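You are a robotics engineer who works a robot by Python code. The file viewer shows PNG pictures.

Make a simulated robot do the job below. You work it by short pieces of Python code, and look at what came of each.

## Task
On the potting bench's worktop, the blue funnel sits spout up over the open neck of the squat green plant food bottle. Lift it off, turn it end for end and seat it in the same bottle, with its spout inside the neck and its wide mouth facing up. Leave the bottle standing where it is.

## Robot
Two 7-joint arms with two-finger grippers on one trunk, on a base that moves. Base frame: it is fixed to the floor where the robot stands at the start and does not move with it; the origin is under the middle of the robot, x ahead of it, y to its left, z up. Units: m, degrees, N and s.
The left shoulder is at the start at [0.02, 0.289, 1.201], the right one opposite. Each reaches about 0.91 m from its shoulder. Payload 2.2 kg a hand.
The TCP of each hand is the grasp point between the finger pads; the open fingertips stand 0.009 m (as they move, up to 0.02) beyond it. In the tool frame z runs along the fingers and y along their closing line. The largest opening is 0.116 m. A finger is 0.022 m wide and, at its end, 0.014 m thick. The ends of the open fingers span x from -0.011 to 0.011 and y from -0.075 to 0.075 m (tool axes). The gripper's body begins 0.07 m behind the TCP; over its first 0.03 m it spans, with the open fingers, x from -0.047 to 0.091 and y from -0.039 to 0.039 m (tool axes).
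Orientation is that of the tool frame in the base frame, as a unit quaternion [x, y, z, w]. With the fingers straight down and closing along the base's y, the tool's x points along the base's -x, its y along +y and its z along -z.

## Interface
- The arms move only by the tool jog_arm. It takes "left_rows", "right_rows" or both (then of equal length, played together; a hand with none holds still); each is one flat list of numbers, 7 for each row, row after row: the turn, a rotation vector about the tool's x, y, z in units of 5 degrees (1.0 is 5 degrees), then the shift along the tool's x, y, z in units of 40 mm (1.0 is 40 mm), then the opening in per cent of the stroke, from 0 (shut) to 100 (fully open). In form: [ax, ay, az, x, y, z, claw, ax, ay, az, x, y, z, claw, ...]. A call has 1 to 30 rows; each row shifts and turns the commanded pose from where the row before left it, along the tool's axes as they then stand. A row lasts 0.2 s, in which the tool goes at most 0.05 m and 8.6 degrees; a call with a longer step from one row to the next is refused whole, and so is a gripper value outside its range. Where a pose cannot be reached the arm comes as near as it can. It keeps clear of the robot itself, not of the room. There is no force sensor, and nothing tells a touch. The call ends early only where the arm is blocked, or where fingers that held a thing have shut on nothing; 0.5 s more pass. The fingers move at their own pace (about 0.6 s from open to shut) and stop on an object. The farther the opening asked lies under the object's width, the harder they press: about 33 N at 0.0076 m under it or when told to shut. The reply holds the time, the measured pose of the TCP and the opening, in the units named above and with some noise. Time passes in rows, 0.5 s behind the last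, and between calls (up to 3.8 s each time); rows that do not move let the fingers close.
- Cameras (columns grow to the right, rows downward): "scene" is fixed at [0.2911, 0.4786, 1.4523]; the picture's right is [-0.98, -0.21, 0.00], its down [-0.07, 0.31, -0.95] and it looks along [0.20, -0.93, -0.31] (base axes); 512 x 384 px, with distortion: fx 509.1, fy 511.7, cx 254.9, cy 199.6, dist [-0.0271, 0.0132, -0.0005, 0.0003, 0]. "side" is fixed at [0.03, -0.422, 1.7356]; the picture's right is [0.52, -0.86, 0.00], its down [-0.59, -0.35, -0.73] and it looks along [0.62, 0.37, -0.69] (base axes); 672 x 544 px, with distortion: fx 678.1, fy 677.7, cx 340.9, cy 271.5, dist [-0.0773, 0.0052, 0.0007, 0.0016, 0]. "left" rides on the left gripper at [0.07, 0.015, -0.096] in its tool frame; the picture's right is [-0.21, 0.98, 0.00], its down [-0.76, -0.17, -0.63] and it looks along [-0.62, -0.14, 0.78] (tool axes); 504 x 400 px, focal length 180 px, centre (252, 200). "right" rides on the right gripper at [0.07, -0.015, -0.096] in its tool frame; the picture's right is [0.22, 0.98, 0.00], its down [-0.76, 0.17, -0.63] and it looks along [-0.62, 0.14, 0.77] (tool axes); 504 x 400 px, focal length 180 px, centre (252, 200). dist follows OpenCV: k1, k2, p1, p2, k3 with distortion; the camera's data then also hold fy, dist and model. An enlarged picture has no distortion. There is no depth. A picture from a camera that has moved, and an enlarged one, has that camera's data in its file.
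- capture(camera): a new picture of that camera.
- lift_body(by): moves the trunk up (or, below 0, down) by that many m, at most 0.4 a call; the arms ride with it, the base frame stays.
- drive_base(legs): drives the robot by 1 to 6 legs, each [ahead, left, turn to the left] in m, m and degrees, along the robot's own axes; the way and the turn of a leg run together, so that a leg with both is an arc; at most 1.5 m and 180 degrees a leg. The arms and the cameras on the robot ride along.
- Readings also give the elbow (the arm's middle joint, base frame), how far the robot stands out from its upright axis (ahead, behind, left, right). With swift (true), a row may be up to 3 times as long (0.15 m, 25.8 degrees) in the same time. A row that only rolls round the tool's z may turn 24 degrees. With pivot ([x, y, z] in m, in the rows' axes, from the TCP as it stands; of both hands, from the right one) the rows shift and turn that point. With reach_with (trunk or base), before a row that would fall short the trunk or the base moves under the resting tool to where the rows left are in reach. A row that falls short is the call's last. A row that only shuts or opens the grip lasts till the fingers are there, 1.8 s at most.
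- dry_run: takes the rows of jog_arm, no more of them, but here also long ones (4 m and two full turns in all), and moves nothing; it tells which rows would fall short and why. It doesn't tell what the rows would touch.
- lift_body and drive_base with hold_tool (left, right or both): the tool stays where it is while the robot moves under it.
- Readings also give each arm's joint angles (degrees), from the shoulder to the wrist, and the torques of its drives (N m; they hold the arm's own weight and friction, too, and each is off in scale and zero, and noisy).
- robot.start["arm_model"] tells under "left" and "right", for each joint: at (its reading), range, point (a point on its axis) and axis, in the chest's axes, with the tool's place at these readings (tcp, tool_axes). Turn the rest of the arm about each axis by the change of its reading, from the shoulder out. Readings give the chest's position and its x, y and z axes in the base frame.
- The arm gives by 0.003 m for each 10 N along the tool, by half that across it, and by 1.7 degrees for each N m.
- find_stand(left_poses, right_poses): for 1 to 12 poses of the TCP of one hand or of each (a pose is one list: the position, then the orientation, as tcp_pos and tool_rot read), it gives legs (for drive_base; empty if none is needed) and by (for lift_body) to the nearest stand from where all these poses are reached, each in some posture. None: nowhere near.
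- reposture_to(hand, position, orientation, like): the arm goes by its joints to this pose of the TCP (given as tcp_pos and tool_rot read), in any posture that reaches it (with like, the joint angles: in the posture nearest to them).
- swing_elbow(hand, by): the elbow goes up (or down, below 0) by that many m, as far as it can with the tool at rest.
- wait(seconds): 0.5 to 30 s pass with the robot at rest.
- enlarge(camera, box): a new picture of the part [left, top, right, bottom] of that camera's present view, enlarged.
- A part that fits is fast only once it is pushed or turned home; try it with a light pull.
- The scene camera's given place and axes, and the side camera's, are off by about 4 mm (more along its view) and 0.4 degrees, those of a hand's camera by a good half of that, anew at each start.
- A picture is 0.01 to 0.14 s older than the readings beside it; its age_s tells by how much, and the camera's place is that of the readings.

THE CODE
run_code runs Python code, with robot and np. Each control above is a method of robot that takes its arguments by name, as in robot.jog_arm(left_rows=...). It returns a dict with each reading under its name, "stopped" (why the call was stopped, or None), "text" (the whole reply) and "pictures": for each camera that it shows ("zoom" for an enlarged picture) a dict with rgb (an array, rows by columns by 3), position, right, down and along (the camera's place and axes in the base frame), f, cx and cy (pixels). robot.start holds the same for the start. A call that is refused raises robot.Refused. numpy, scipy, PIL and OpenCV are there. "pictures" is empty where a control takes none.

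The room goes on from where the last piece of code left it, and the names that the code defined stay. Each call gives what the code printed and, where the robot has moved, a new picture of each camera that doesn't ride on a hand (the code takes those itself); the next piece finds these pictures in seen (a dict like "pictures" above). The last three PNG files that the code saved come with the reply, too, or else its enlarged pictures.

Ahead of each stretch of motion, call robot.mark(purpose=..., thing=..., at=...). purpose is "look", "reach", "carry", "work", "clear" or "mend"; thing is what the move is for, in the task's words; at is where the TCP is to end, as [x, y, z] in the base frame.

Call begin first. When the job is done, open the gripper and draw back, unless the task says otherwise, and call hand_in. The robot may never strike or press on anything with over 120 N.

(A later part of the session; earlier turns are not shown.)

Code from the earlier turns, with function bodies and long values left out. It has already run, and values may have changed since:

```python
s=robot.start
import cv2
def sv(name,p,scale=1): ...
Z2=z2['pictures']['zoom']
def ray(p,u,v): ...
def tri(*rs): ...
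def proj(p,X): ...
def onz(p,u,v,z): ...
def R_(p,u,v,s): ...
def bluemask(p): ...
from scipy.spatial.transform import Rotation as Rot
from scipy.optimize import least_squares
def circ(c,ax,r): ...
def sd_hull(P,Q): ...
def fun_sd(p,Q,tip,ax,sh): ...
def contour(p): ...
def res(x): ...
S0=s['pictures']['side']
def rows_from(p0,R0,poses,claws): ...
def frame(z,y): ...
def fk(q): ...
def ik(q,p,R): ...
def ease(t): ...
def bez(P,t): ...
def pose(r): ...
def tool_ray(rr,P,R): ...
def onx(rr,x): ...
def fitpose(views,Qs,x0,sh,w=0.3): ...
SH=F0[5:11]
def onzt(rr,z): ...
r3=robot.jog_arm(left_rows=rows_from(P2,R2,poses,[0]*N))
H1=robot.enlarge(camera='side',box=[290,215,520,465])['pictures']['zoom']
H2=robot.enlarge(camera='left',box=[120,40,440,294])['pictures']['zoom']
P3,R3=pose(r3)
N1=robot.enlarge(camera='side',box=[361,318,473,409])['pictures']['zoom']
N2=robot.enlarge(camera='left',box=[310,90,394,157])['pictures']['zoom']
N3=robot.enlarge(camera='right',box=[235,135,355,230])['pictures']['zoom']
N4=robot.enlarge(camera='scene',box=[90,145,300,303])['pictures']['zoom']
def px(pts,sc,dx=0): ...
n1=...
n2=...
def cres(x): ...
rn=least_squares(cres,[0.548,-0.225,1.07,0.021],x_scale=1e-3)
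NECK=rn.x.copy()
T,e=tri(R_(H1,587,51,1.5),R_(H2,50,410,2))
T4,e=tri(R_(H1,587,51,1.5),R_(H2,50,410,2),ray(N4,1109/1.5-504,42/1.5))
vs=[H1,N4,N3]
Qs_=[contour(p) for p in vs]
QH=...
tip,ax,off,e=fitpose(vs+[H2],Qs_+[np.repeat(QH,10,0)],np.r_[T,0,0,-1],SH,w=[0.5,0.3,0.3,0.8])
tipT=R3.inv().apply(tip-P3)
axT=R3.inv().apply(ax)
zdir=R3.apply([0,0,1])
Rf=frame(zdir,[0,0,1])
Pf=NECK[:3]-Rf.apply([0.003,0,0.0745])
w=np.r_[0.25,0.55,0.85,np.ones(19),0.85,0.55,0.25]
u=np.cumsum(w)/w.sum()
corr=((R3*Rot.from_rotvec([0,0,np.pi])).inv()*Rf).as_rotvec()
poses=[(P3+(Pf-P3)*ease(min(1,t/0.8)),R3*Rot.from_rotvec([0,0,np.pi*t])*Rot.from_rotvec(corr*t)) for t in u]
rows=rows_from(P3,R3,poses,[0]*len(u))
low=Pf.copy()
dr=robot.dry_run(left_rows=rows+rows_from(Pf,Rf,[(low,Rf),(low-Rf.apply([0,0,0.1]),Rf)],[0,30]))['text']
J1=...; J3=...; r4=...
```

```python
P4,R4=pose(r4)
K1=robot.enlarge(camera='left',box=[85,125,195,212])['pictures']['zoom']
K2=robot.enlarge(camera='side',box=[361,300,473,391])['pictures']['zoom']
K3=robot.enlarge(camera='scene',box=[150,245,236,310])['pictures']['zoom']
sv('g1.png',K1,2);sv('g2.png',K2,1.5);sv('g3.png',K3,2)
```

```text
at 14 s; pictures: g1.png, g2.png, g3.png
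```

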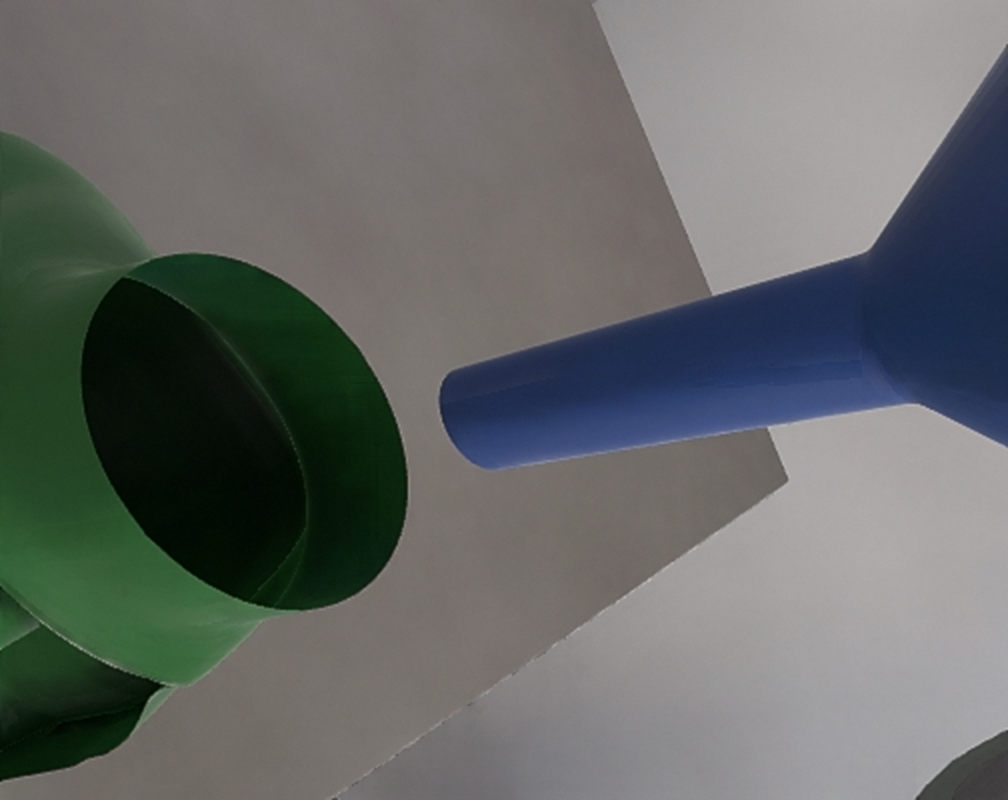

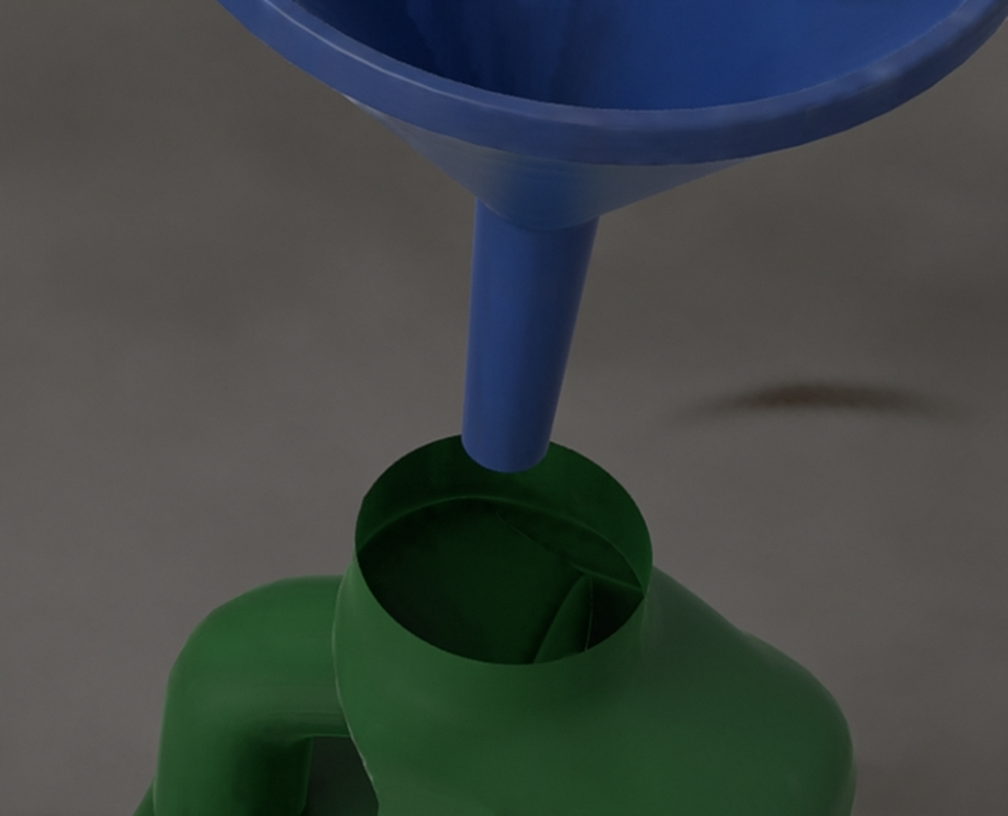

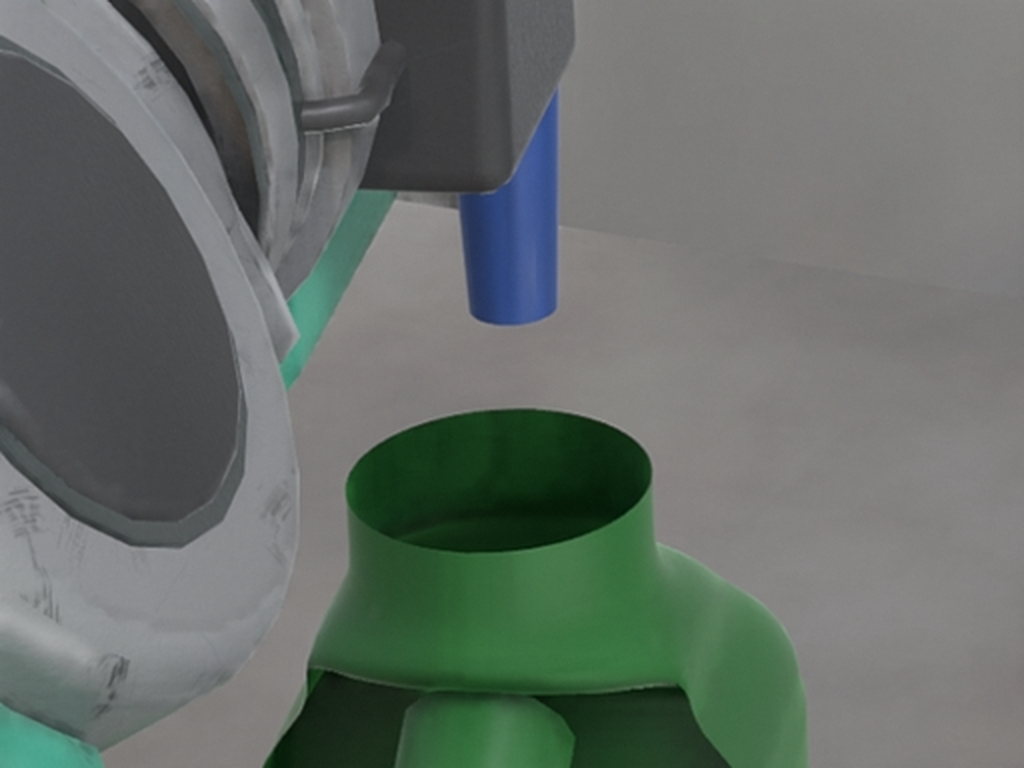

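```python
Nn,e1=tri(R_(K1,248,430,2),R_(K2,504,547,1.5),R_(K3,499,479,2))
Tt,e2=tri(R_(K1,478,418,2),R_(K2,505,441,1.5),R_(K3,513,306,2))
print(Nn,e1,Tt,e2,'tip-neck',Tt-Nn)
a,_=tri(R_(K1,478,418,2),R_(K2,505,441,1.5));b,_=tri(R_(K1,895,328,2),R_(K2,538,203,1.5));print('spout dir',(b-a)/np.linalg.norm(b-a),np.linalg.norm(b-a))
# whole-funnel fit with every camera shifted so that it agrees on the neck
def shifted(p,rr):
    q=dict(p);o,d=rr;v=Nn-o;q['position']=p['position']+(v-d*(v@d));return q
rl,rs_,rc=R_(K1,248,430,2),R_(K2,504,547,1.5),R_(K3,499,479,2)
def allcont(p):
    a=p['rgb'].astype(int);m=((a[...,2]-a[...,0]>22)&(a[...,2]-a[...,1]>14)).astype(np.uint8)
    return np.concatenate([c[:,0] for c in cv2.findContours(m,cv2.RETR_EXTERNAL,cv2.CHAIN_APPROX_NONE)[0] if len(c)>30]).astype(float)[::2]
vs=[shifted(J1,rs_),shifted(J3,rc),shifted(K1,rl)];Qs_=[]
for p in vs:
    Q=allcont(p);k=np.linalg.norm(Tt-p['position'])/p['f']*1000
    Qs_.append(Q[abs(fun_sd(p,Q,Tt,np.array([0,0,1.]),SH)*k)<5])
tip,ax,off,e=fitpose(vs,Qs_,np.r_[Tt,0,0,1],SH,w=5)
print(tip,ax,off,e,'seat ring - neck',tip+ax*0.068-Nn, R4.inv().apply(ax),R4.apply([0,1,0]))
```

```text
[ 0.5477 -0.2234  1.0608] [np.float64(0.0015683699269957285), np.float64(0.0009490398724335477), np.float64(0.0021018377935834915)] [ 0.5439 -0.2231  1.0881] [np.float64(0.0010315549901735808), np.float64(0.0008346616580447192), np.float64(0.0015268649561322436)] tip-neck [-0.0038  0.0002  0.0272]
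spout dir [-0.0155 -0.0295  0.9994] 0.05145230383780052
[ 0.5437 -0.2224  1.0888] [ 0.0078 -0.0133  0.9999] [-0.0672  0.0345  0.3041 -0.654  -0.4683 -0.0068] 0.21645223049422607 seat ring - neck [-0.0035  0.      0.096 ] [0.0016 0.9997 0.0223] [0.0038 0.0087 1.    ]
at 14 s; pictures: none, as the robot has not moved
```

```python
d=np.array([0.0036,0,-0.093]);tgt=P4+d
robot.mark(purpose='carry',thing='blue funnel',at=[float(v) for v in tgt])
fz=np.cumsum([0.05,0.11,0.16,0.18,0.17,0.14,0.10,0.06,0.03])
poses=[(P4+np.array([d[0]*min(1,t/0.3),0,d[2]*t]),R4) for t in fz]
r5=robot.jog_arm(left_rows=rows_from(P4,R4,poses,[0]*len(fz)));print(r5['text'])
P5,R5=pose(r5);print(P5-P4)
M1=robot.enlarge(camera='left',box=[110,65,290,208])['pictures']['zoom']
M2=robot.enlarge(camera='side',box=[320,280,500,465])['pictures']['zoom']
M3=robot.enlarge(camera='scene',box=[120,225,270,338])['pictures']['zoom']
sv('g1.png',M1,2);sv('g2.png',M2,1.5);sv('g3.png',M3,2)
```

```text
time: 16.5
left_tcp_pos: [0.5393, -0.1484, 1.126]
left_tool_rot: [0.696, 0.037, 0.041, 0.716]
left_width: 0.0058
left_joint angles: [57.1, 9.9, 123.6, 87.3, -74.1, -29.8, -137.9]
left_joint torques: [16.96, -2.83, 5.28, 3.16, -0.19, -0.47, -0.01]
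left_elbow: [0.3361, 0.325, 1.0211]
right_tcp_pos: [0.3712, -0.3678, 1.3917]
right_tool_rot: [0.001, 1.0, 0.001, -0.003]
right_width: 0.1144
right_joint angles: [170.0, 42.2, 42.3, 90.9, -39.5, -107.7, 32.3]
right_joint torques: [11.98, -7.97, 6.31, -5.7, -0.03, -0.06, 0.05]
right_elbow: [0.0895, -0.5178, 1.4755]
left joints allow a turn about the tool's z of: [30.0, -360.0]
trunk travel left (down, up): [-0.344, 0.146]
robot x, y, heading: [-0.0013, -0.0017, -0.1]
stands out: [0.625, 0.274, 0.401, 0.604]
chest position: [0.004, -0.0026, 1.1995]
chest axes: [[1.0, 0.0, -0.0029], [0.0, 1.0, 0.0011], [0.0029, -0.0011, 1.0]]
[ 0.0019  0.001  -0.0881]
at 17 s; pictures: scene, side, g1.png, g2.png, g3.png
```

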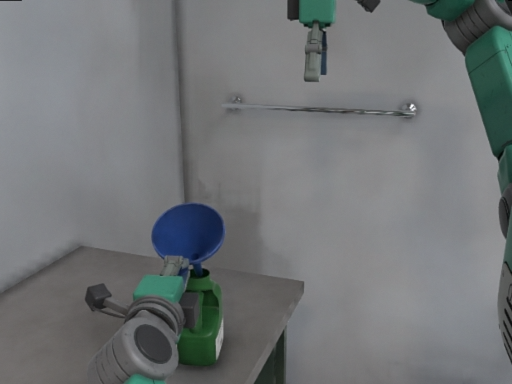

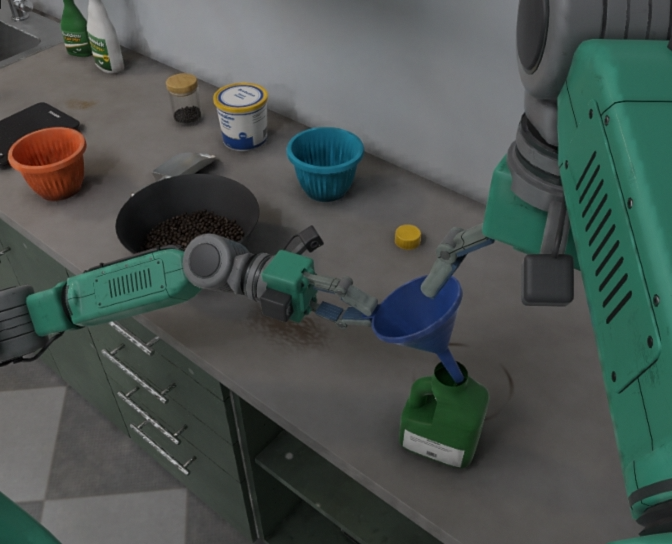

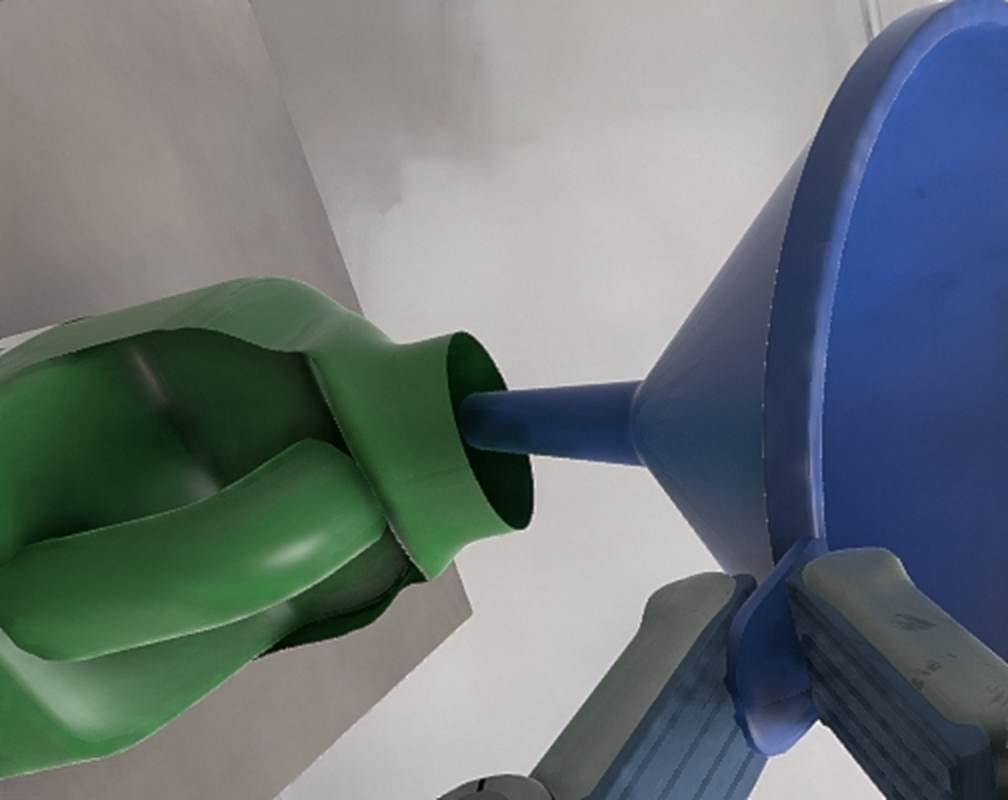

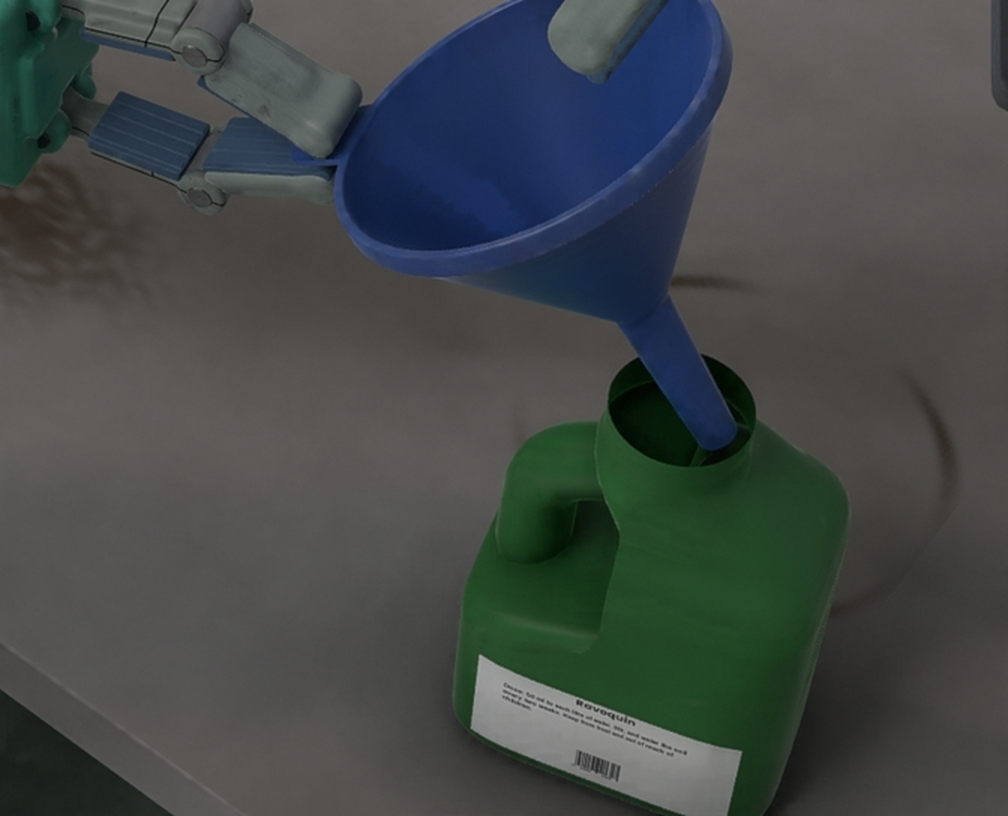

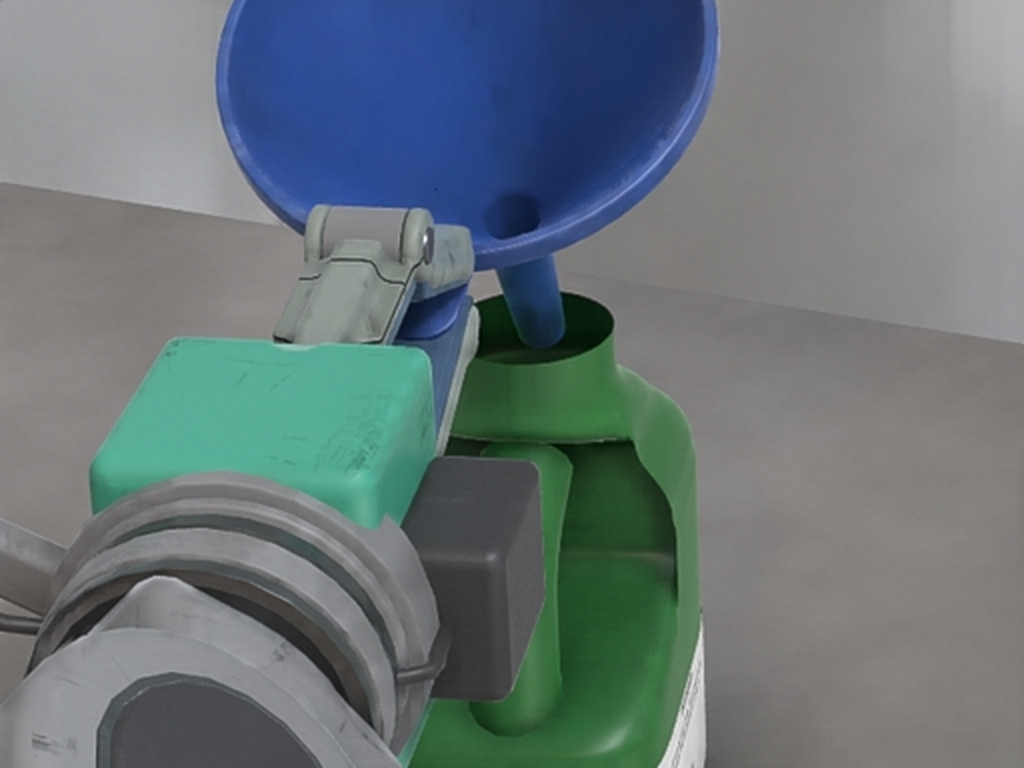

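```python
O1=robot.enlarge(camera='side',box=[395,335,507,426])['pictures']['zoom']
O2=robot.enlarge(camera='right',box=[205,125,335,228])['pictures']['zoom']
O3=robot.enlarge(camera='left',box=[160,108,244,175])['pictures']['zoom']
sv('g1.png',np.clip(255*(O1['rgb']/255.)**0.6,0,255).astype(np.uint8),1.5);sv('g2.png',O2,2);sv('g3.png',np.clip(255*(O3['rgb']/255.)**0.7,0,255).astype(np.uint8),2)
```

```text
at 17 s; pictures: g1.png, g2.png, g3.png
```

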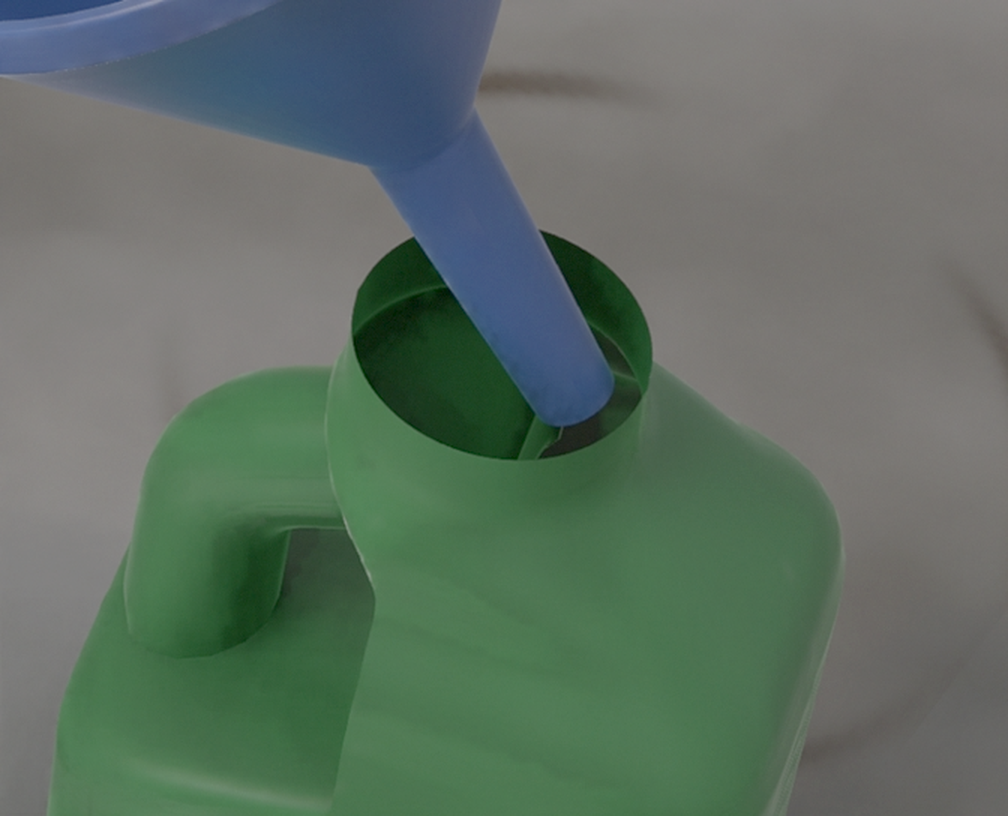

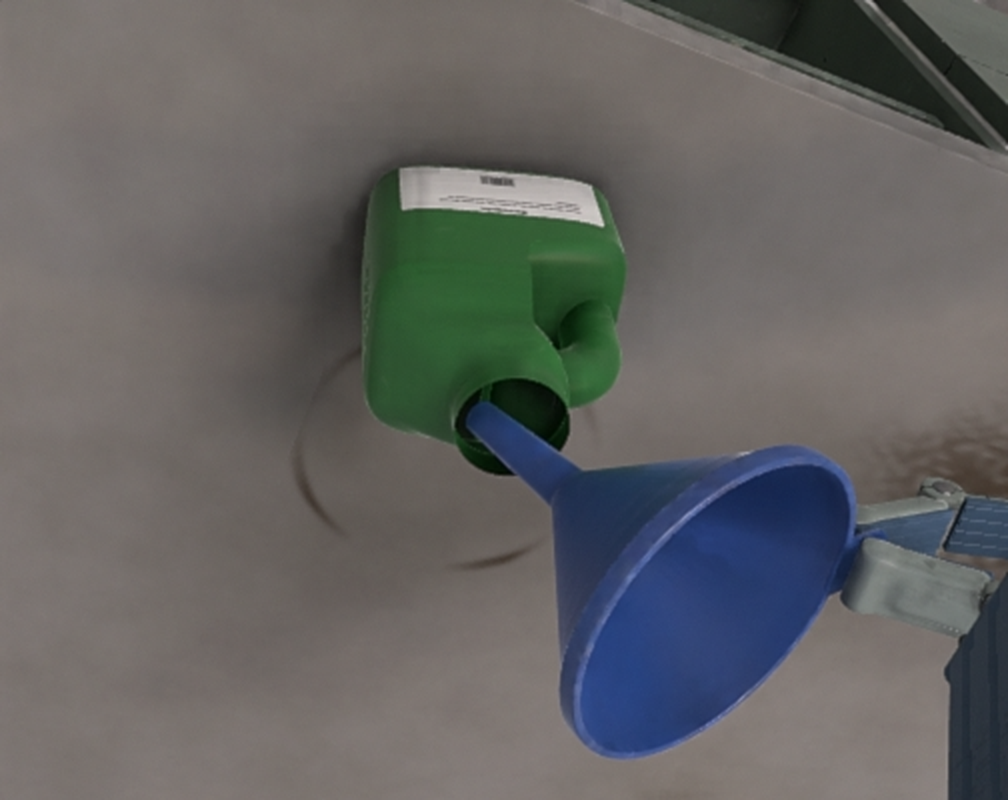

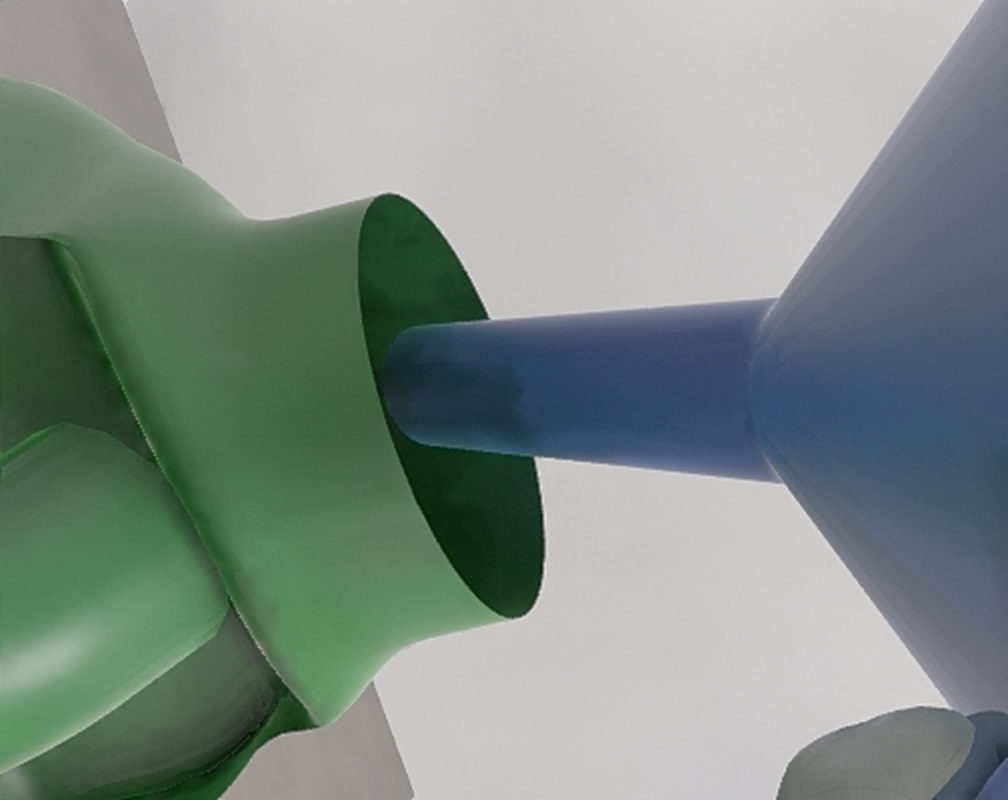

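```python
O4=robot.enlarge(camera='side',box=[360,350,520,480])['pictures']['zoom']
O5=robot.enlarge(camera='scene',box=[130,260,290,380])['pictures']['zoom']
O6=robot.enlarge(camera='left',box=[20,70,260,260])['pictures']['zoom']
sv('g1.png',O4,1.5);sv('g2.png',O5,2);sv('g3.png',O6,2)
```

```text
at 17 s; pictures: g1.png, g2.png, g3.png
```

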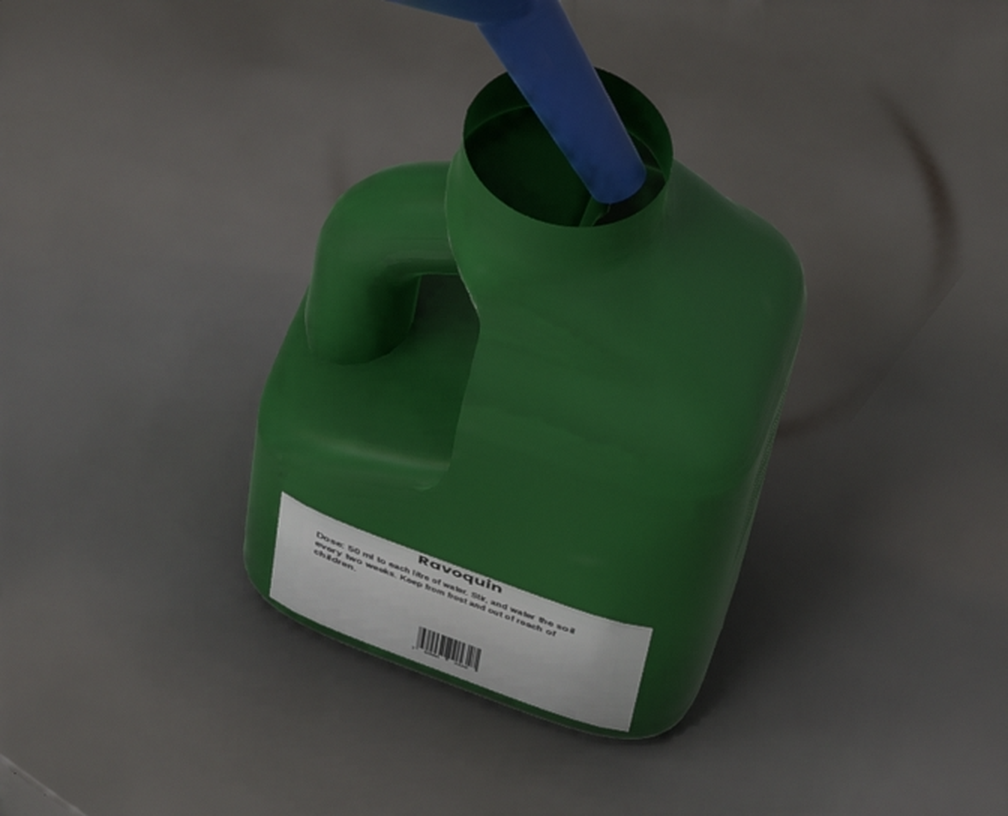

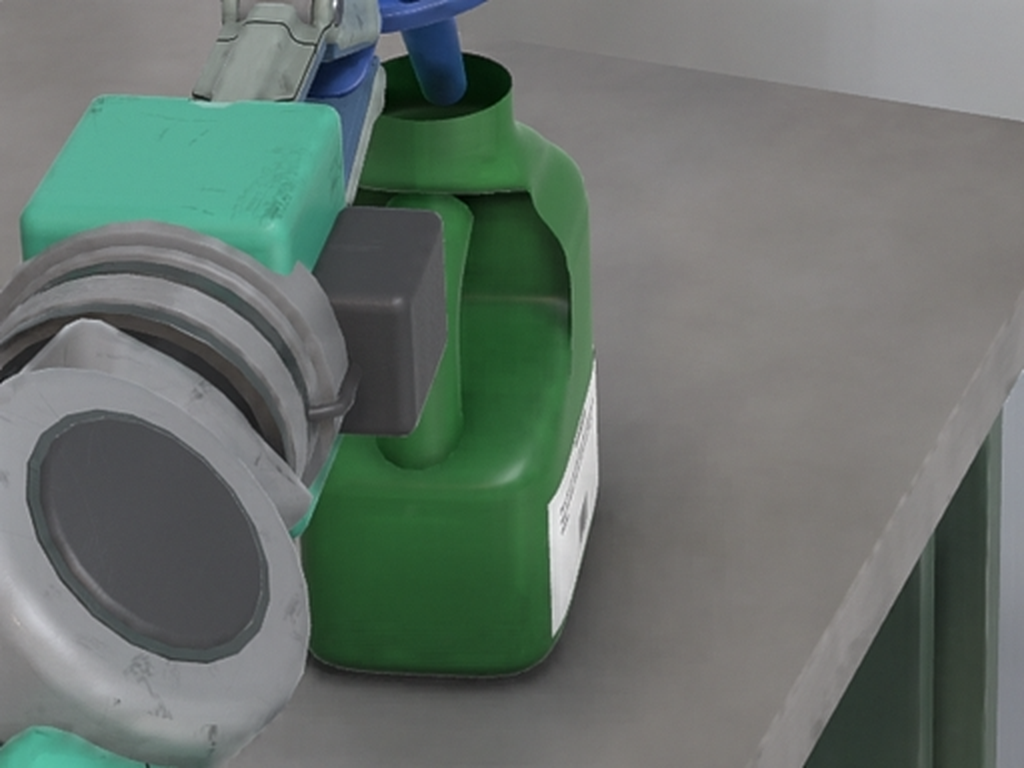

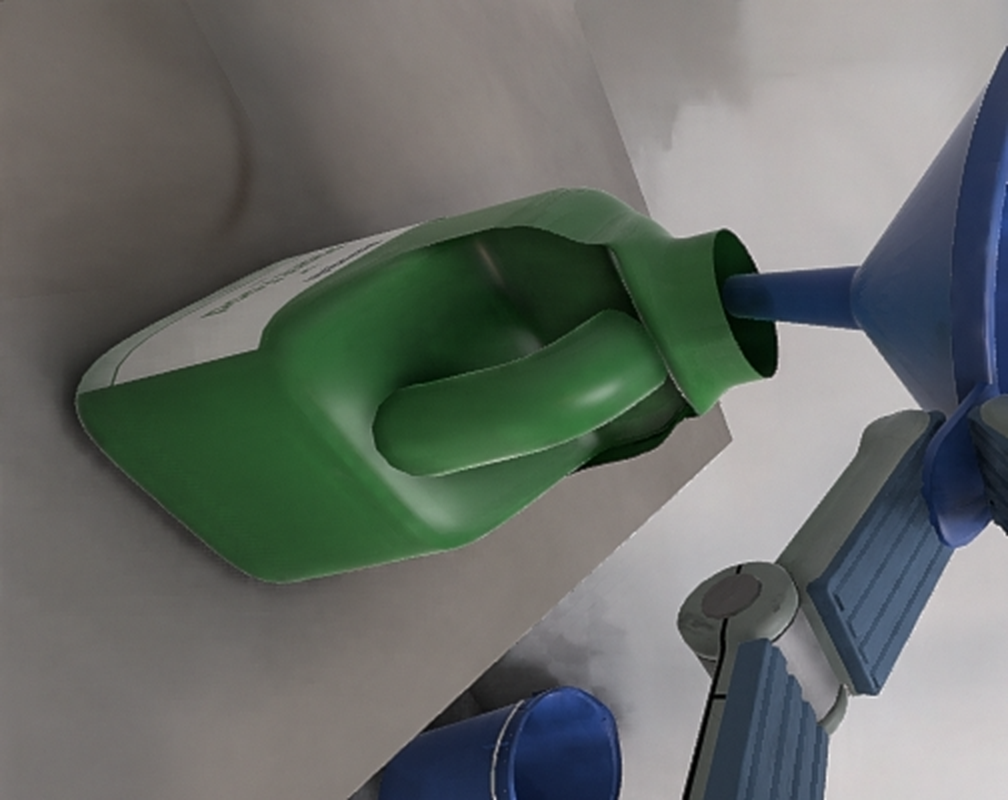

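```python
N5,e1=tri(R_(O3,455,405,2),R_(O1,502,342,1.5),R_(M3,526,328,2))
T5,e2=tri(R_(O3,424,384,2),R_(O1,575,397,1.5),R_(M3,543,330,2))
print(N5,e1,T5,e2,'tip-neck',T5-N5,'moved',N5-Nn)
N5b,_=tri(R_(O3,455,405,2),R_(O2,512,426,2));T5b,_=tri(R_(O3,424,384,2),R_(O2,480,415,2));print('tip-neck',T5b-N5b)
B5,_=tri(R_(O3,775,391,2),R_(O1,423,135,1.5));T5c,_=tri(R_(O3,424,384,2),R_(O1,575,397,1.5));v=B5-T5c;print(v/np.linalg.norm(v),np.linalg.norm(v))
for nm,new,old,z in(('lab bot +y',(270,597),(213,439),0.9214),('lab top +y',(282,492),(216,383),0.9624),('lab bot -y',(629,731),(397,511),0.9214),('lab top -y',(652,628),(405,455),0.9624)):
    a=onz(O4,new[0]/1.5,new[1]/1.5,z);b=onz(Z2,*old,z);print(nm,b,a-b)
def jac(q):
    a,A,_=fk(q);J=np.zeros((6,7))
    for i in range(7):
        d=np.array(q,float);d[i]+=0.01;b,B,_=fk(d);J[:,i]=np.r_[b-a,(B*A.inv()).as_rotvec()]/np.radians(0.01)
    return J
J=jac(r5['left_joint angles']);rt=T5-P5
Jt=J[:3]+np.cross(J[3:].T,rt).T
dt=np.array(r5['left_joint torques'])-np.array(r4['left_joint torques']);print(dt);print(Jt)
print('force on tip',-np.linalg.lstsq(Jt.T,dt,rcond=None)[0])
```

```text
[ 0.5538 -0.2688  1.0608] [np.float64(0.002525722459101932), np.float64(0.0011365360000604647), np.float64(0.001861226496261658)] [ 0.5542 -0.2805  1.0547] [np.float64(0.0026661636296126173), np.float64(0.0011073581698022334), np.float64(0.002629057228352916)] tip-neck [ 0.0003 -0.0117 -0.0061] moved [ 0.0061 -0.0455 -0.    ]
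tip-neck [ 0.0011 -0.011  -0.006 ]
[-0.0482  0.5465  0.8361] 0.050463127984637444
lab bot +y [ 0.5071 -0.1866  0.9214] [ 0.0041 -0.0451  0.    ]
lab top +y [ 0.5072 -0.1864  0.9624] [ 0.0041 -0.0452  0.    ]
lab bot -y [ 0.5162 -0.269   0.9214] [ 0.0056 -0.0446  0.    ]
lab top -y [ 0.5164 -0.2683  0.9624] [ 0.0053 -0.045   0.    ]
[-4.2  -0.41 -4.57 -0.6  -0.53 -1.76 -0.07]
[[ 0.1437  0.4765  0.3283 -0.4752 -0.1751  0.2529 -0.0748]
 [ 0.      0.5245  0.1656 -0.1487 -0.0436 -0.0159 -0.0083]
 [ 0.5316 -0.3082  0.5608  0.3437  0.1247  0.2298 -0.0001]]
force on tip [2.1129 2.6591 6.5071]
at 17 s; pictures: none, as the robot has not moved
```

```python
back=np.array([-0.115,0.993,0])
def gam(p,g=0.65): return np.clip(255*(p['rgb']/255.)**g,0,255).astype(np.uint8)
def lin(r,d,n,claw=0,purpose='mend',thing='blue funnel'):
    P,R=pose(r);d=np.array(d,float)
    robot.mark(purpose=purpose,thing=thing,at=[float(v) for v in P+d])
    o=robot.jog_arm(left_rows=rows_from(P,R,[(P+d*ease(i/n),R) for i in range(1,n+1)],[claw]*n))
    brief(o);return o
def brief(o):
    print(o['stopped'],o['time'],o['left_tcp_pos'],o['left_tool_rot'],o['left_width'],o['left_joint angles'],o['left_joint torques'],o['left_elbow'])
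SC=s['pictures']['scene']
def look(X):
    cam=robot.capture(camera='left')['pictures']['left'];out=[]
    for nm,p,w,h in(('left',cam,70,56),('side',S0,70,57),('scene',SC,48,36)):
        u,v=proj(p,X)[0];u=int(u);v=int(v)
        out.append(robot.enlarge(camera=nm,box=[u-w,v-h,u+w,v+h])['pictures']['zoom'])
    sv('g1.png',gam(out[0],.8),2);sv('g2.png',gam(out[1]),1.5);sv('g3.png',out[2],2)
    return out
r6=lin(r5,back*0.015,5)
V6=look(N5+[0,0.02,0.02])
```

```text
None 18.0 [0.5389, -0.135, 1.1253] [0.697, 0.037, 0.039, 0.716] 0.0058 [56.7, 11.9, 124.0, 89.1, -73.1, -30.3, -138.0] [17.57, -1.19, 6.74, 3.42, -0.11, -0.25, 0.0] [0.33, 0.3389, 1.0186]
at 18 s; pictures: scene, side, g1.png, g2.png, g3.png
```

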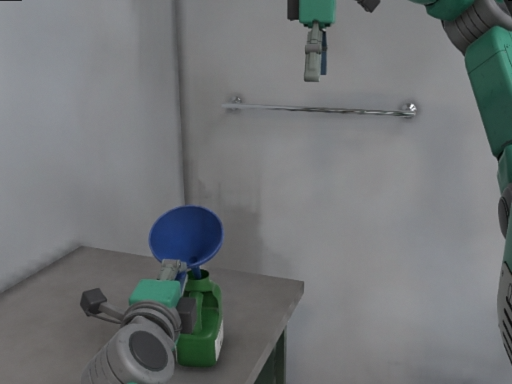

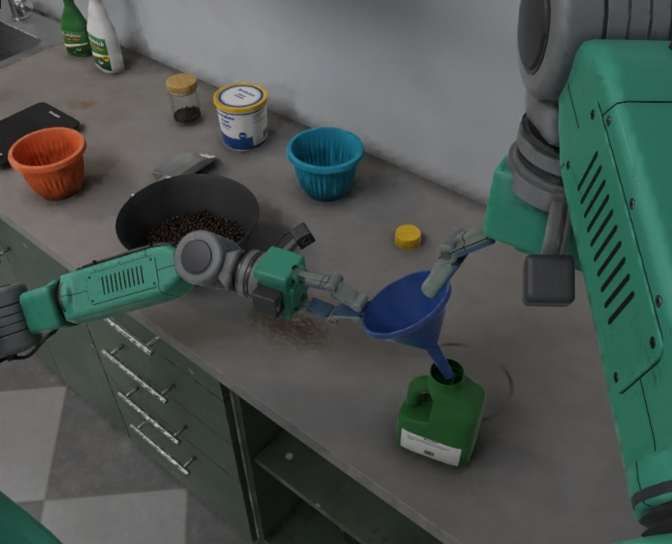

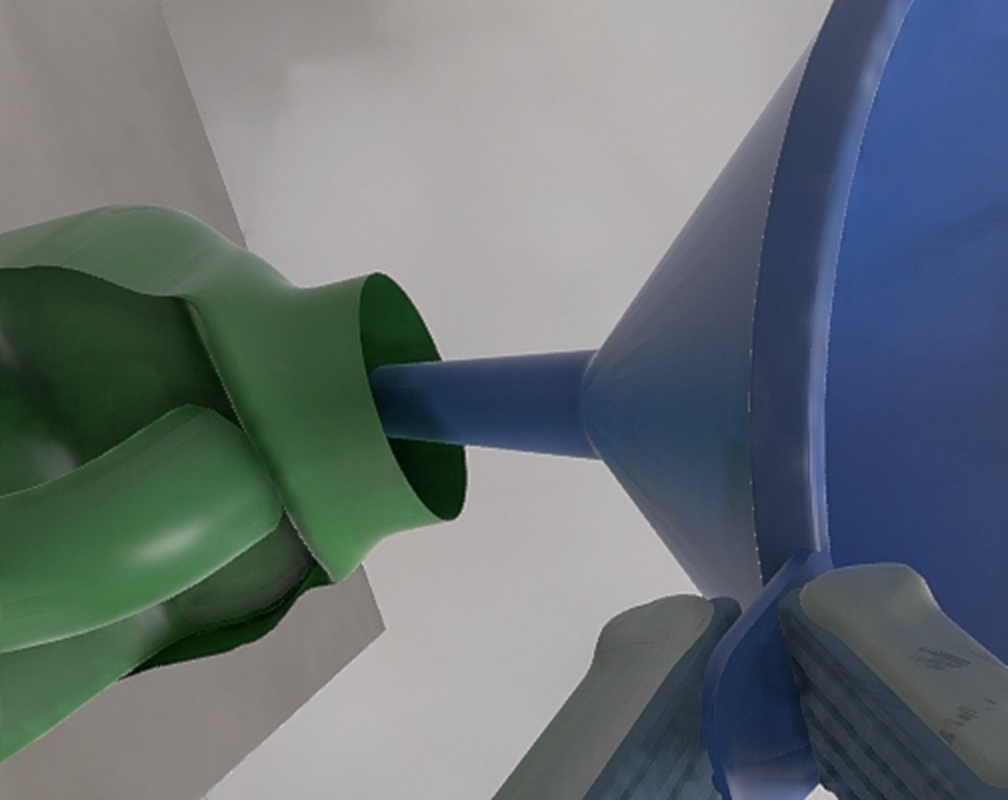

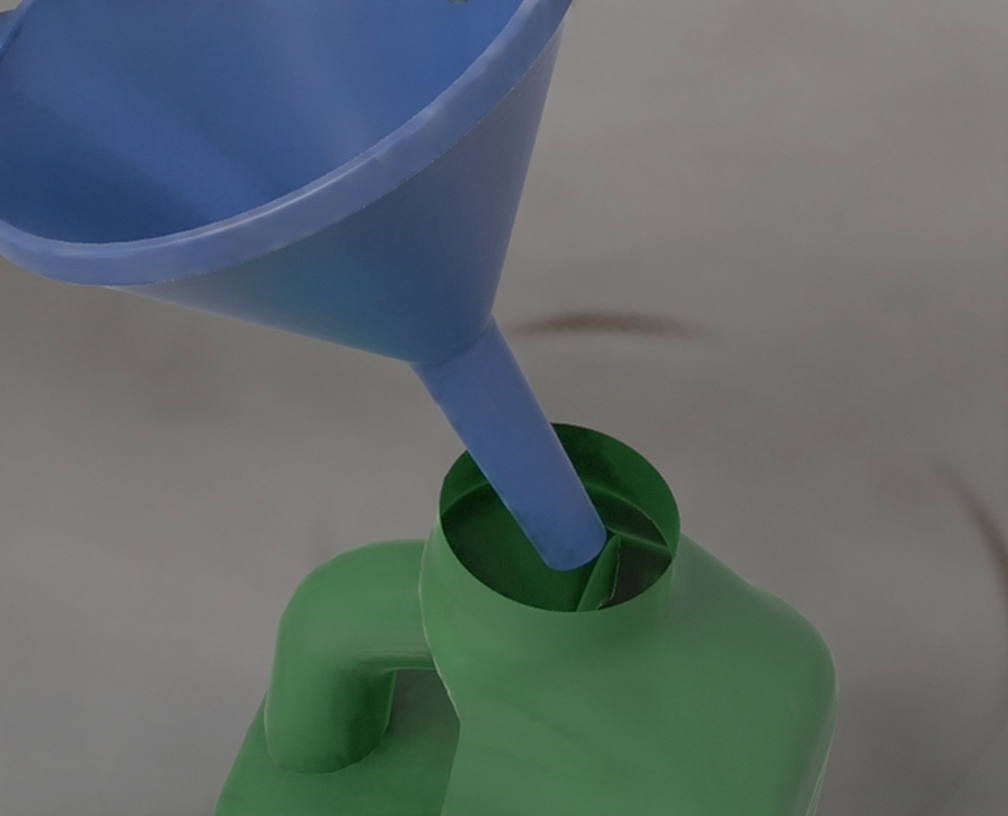

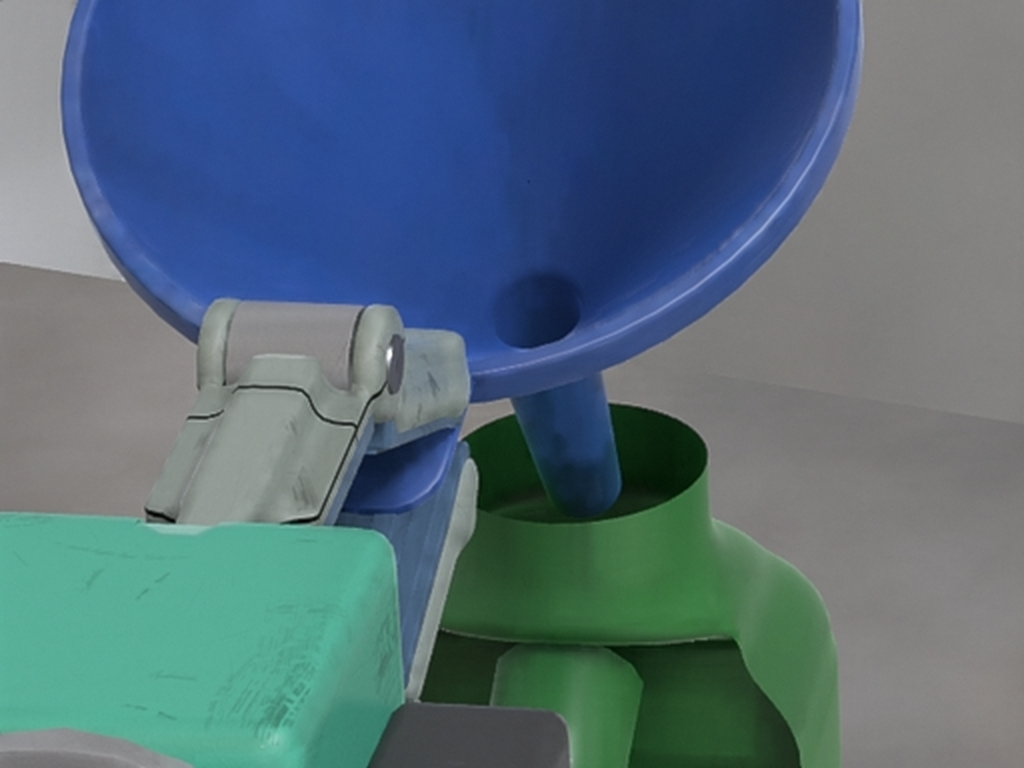

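```python
N6,e1=tri(R_(V6[0],416,396,2),R_(V6[1],560,517,1.5),R_(V6[2],578,461,2))
T6,e2=tri(R_(V6[0],385,401,2),R_(V6[1],576,547,1.5),R_(V6[2],586,490,2))
print(N6,np.array(e1),T6,np.array(e2),'tip-neck',T6-N6,'moved',N6-Nn)
P6,R6=pose(r6)
print('tip in tool',R5.inv().apply(T5-P5),R6.inv().apply(T6-P6))
dt=np.array(r6['left_joint torques'])-np.array(r4['left_joint torques'])
print('force on tip',-np.linalg.lstsq(Jt.T,dt,rcond=None)[0])
O4=robot.enlarge(camera='side',box=[360,350,520,480])['pictures']['zoom']
O2=robot.enlarge(camera='right',box=[232,140,316,207])['pictures']['zoom']
O6=robot.enlarge(camera='left',box=[200,135,330,238])['pictures']['zoom']
sv('g1.png',O4,1.5);sv('g2.png',gam(O2,.5),2);sv('g3.png',gam(O6,.8),2)
```

```text
[ 0.5526 -0.2639  1.0614] [0.0026 0.0012 0.0027] [ 0.5527 -0.2674  1.0546] [0.0023 0.0012 0.0027] tip-neck [ 0.0001 -0.0035 -0.0068] moved [ 0.0048 -0.0406  0.0005]
tip in tool [-0.0001 -0.0751  0.1308] [-0.0006 -0.0742  0.1312]
force on tip [ 2.8329 -2.0283  4.9336]
at 18 s; pictures: g1.png, g2.png, g3.png
```

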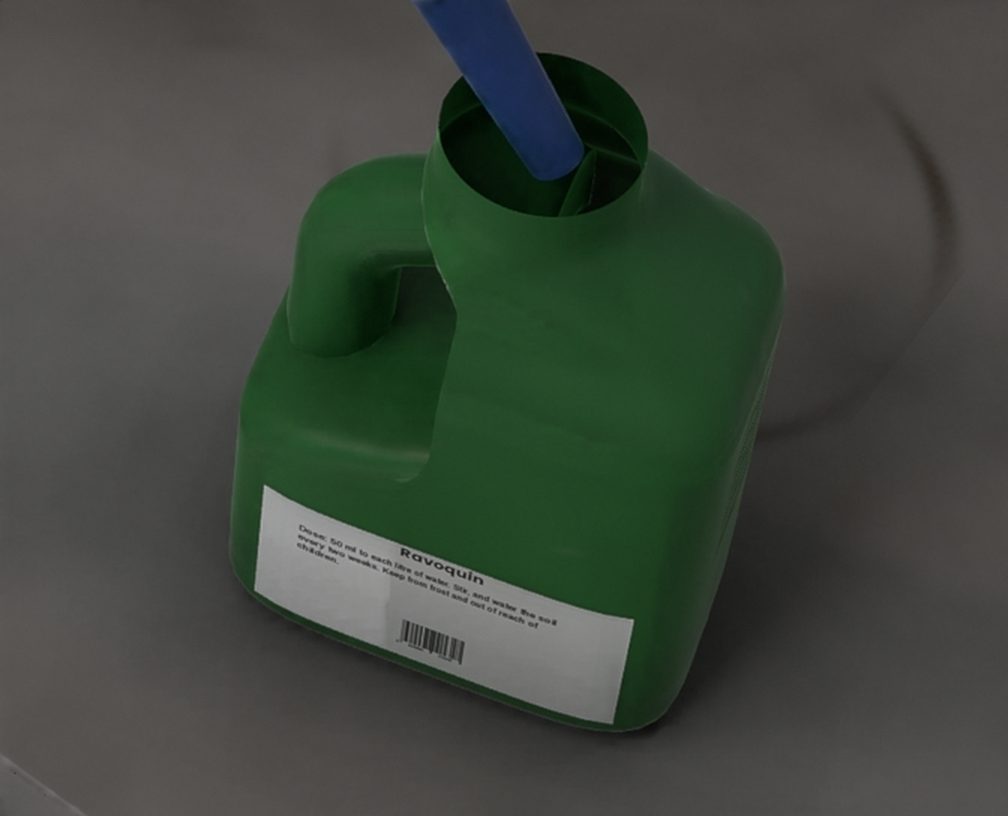

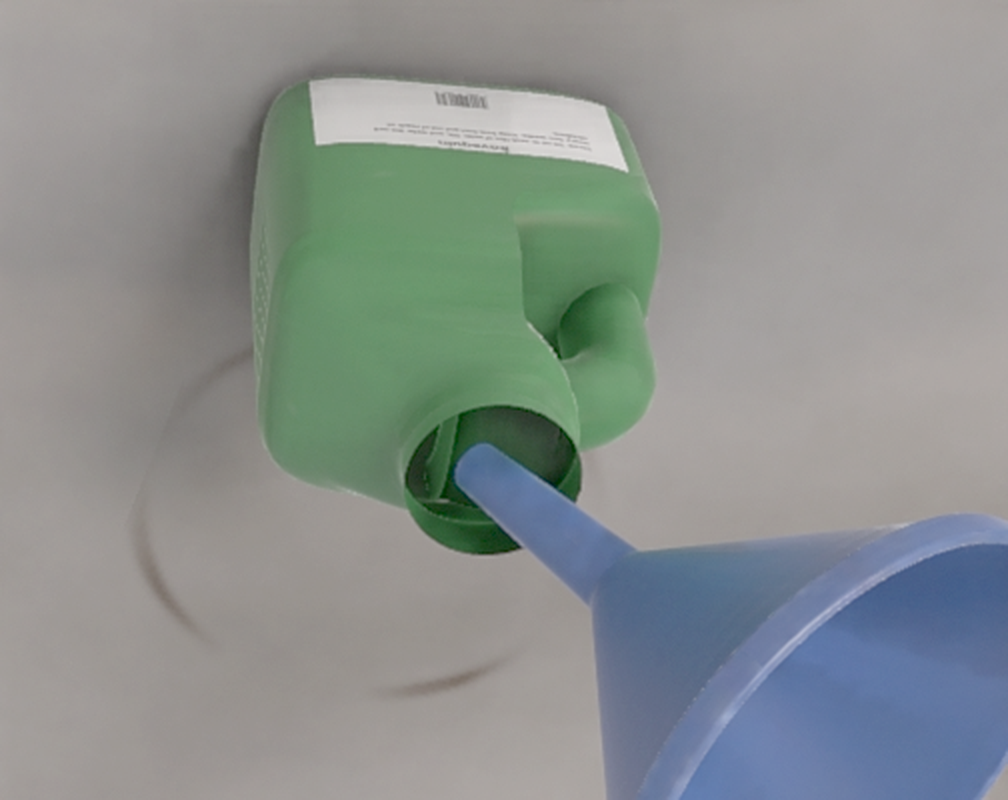

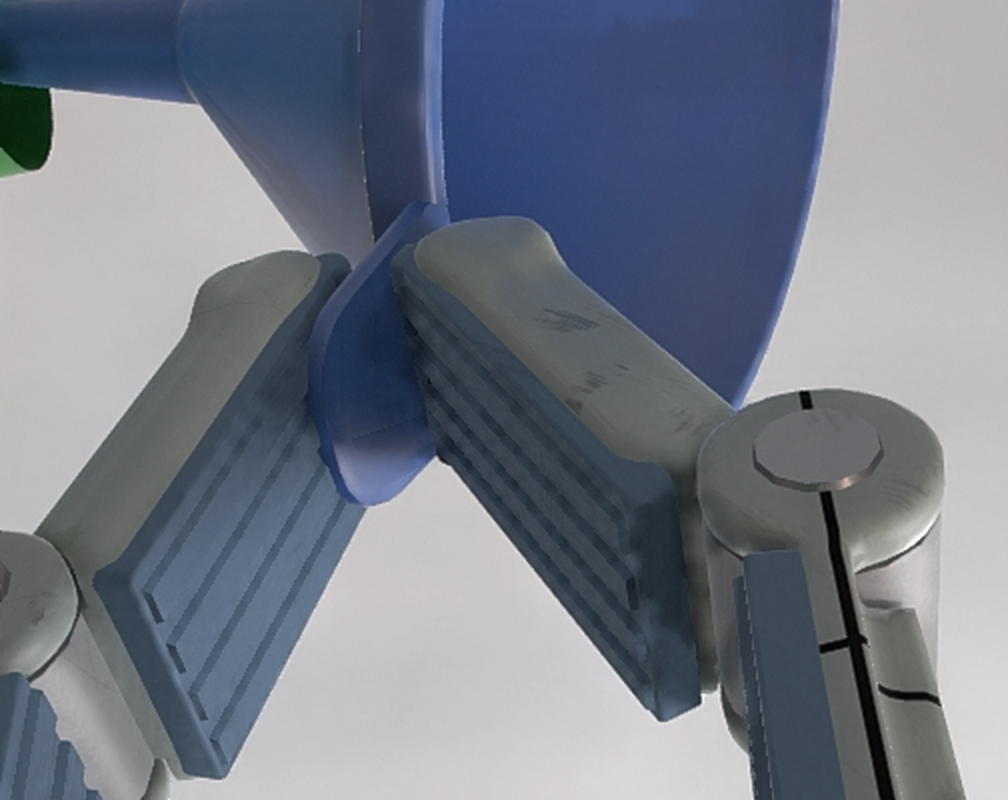

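```python
r7=lin(r6,back*0.016,5)
V7=look(N6+[0,0.025,0.02])
```

```text
None 19.2 [0.5364, -0.1192, 1.123] [0.697, 0.036, 0.038, 0.716] 0.0068 [56.0, 14.0, 124.5, 90.8, -72.0, -30.9, -138.5] [17.69, -0.19, 7.02, 3.53, -0.17, -0.09, -0.04] [0.3317, 0.3508, 1.0166]
at 19 s; pictures: scene, side, g1.png, g2.png, g3.png
```

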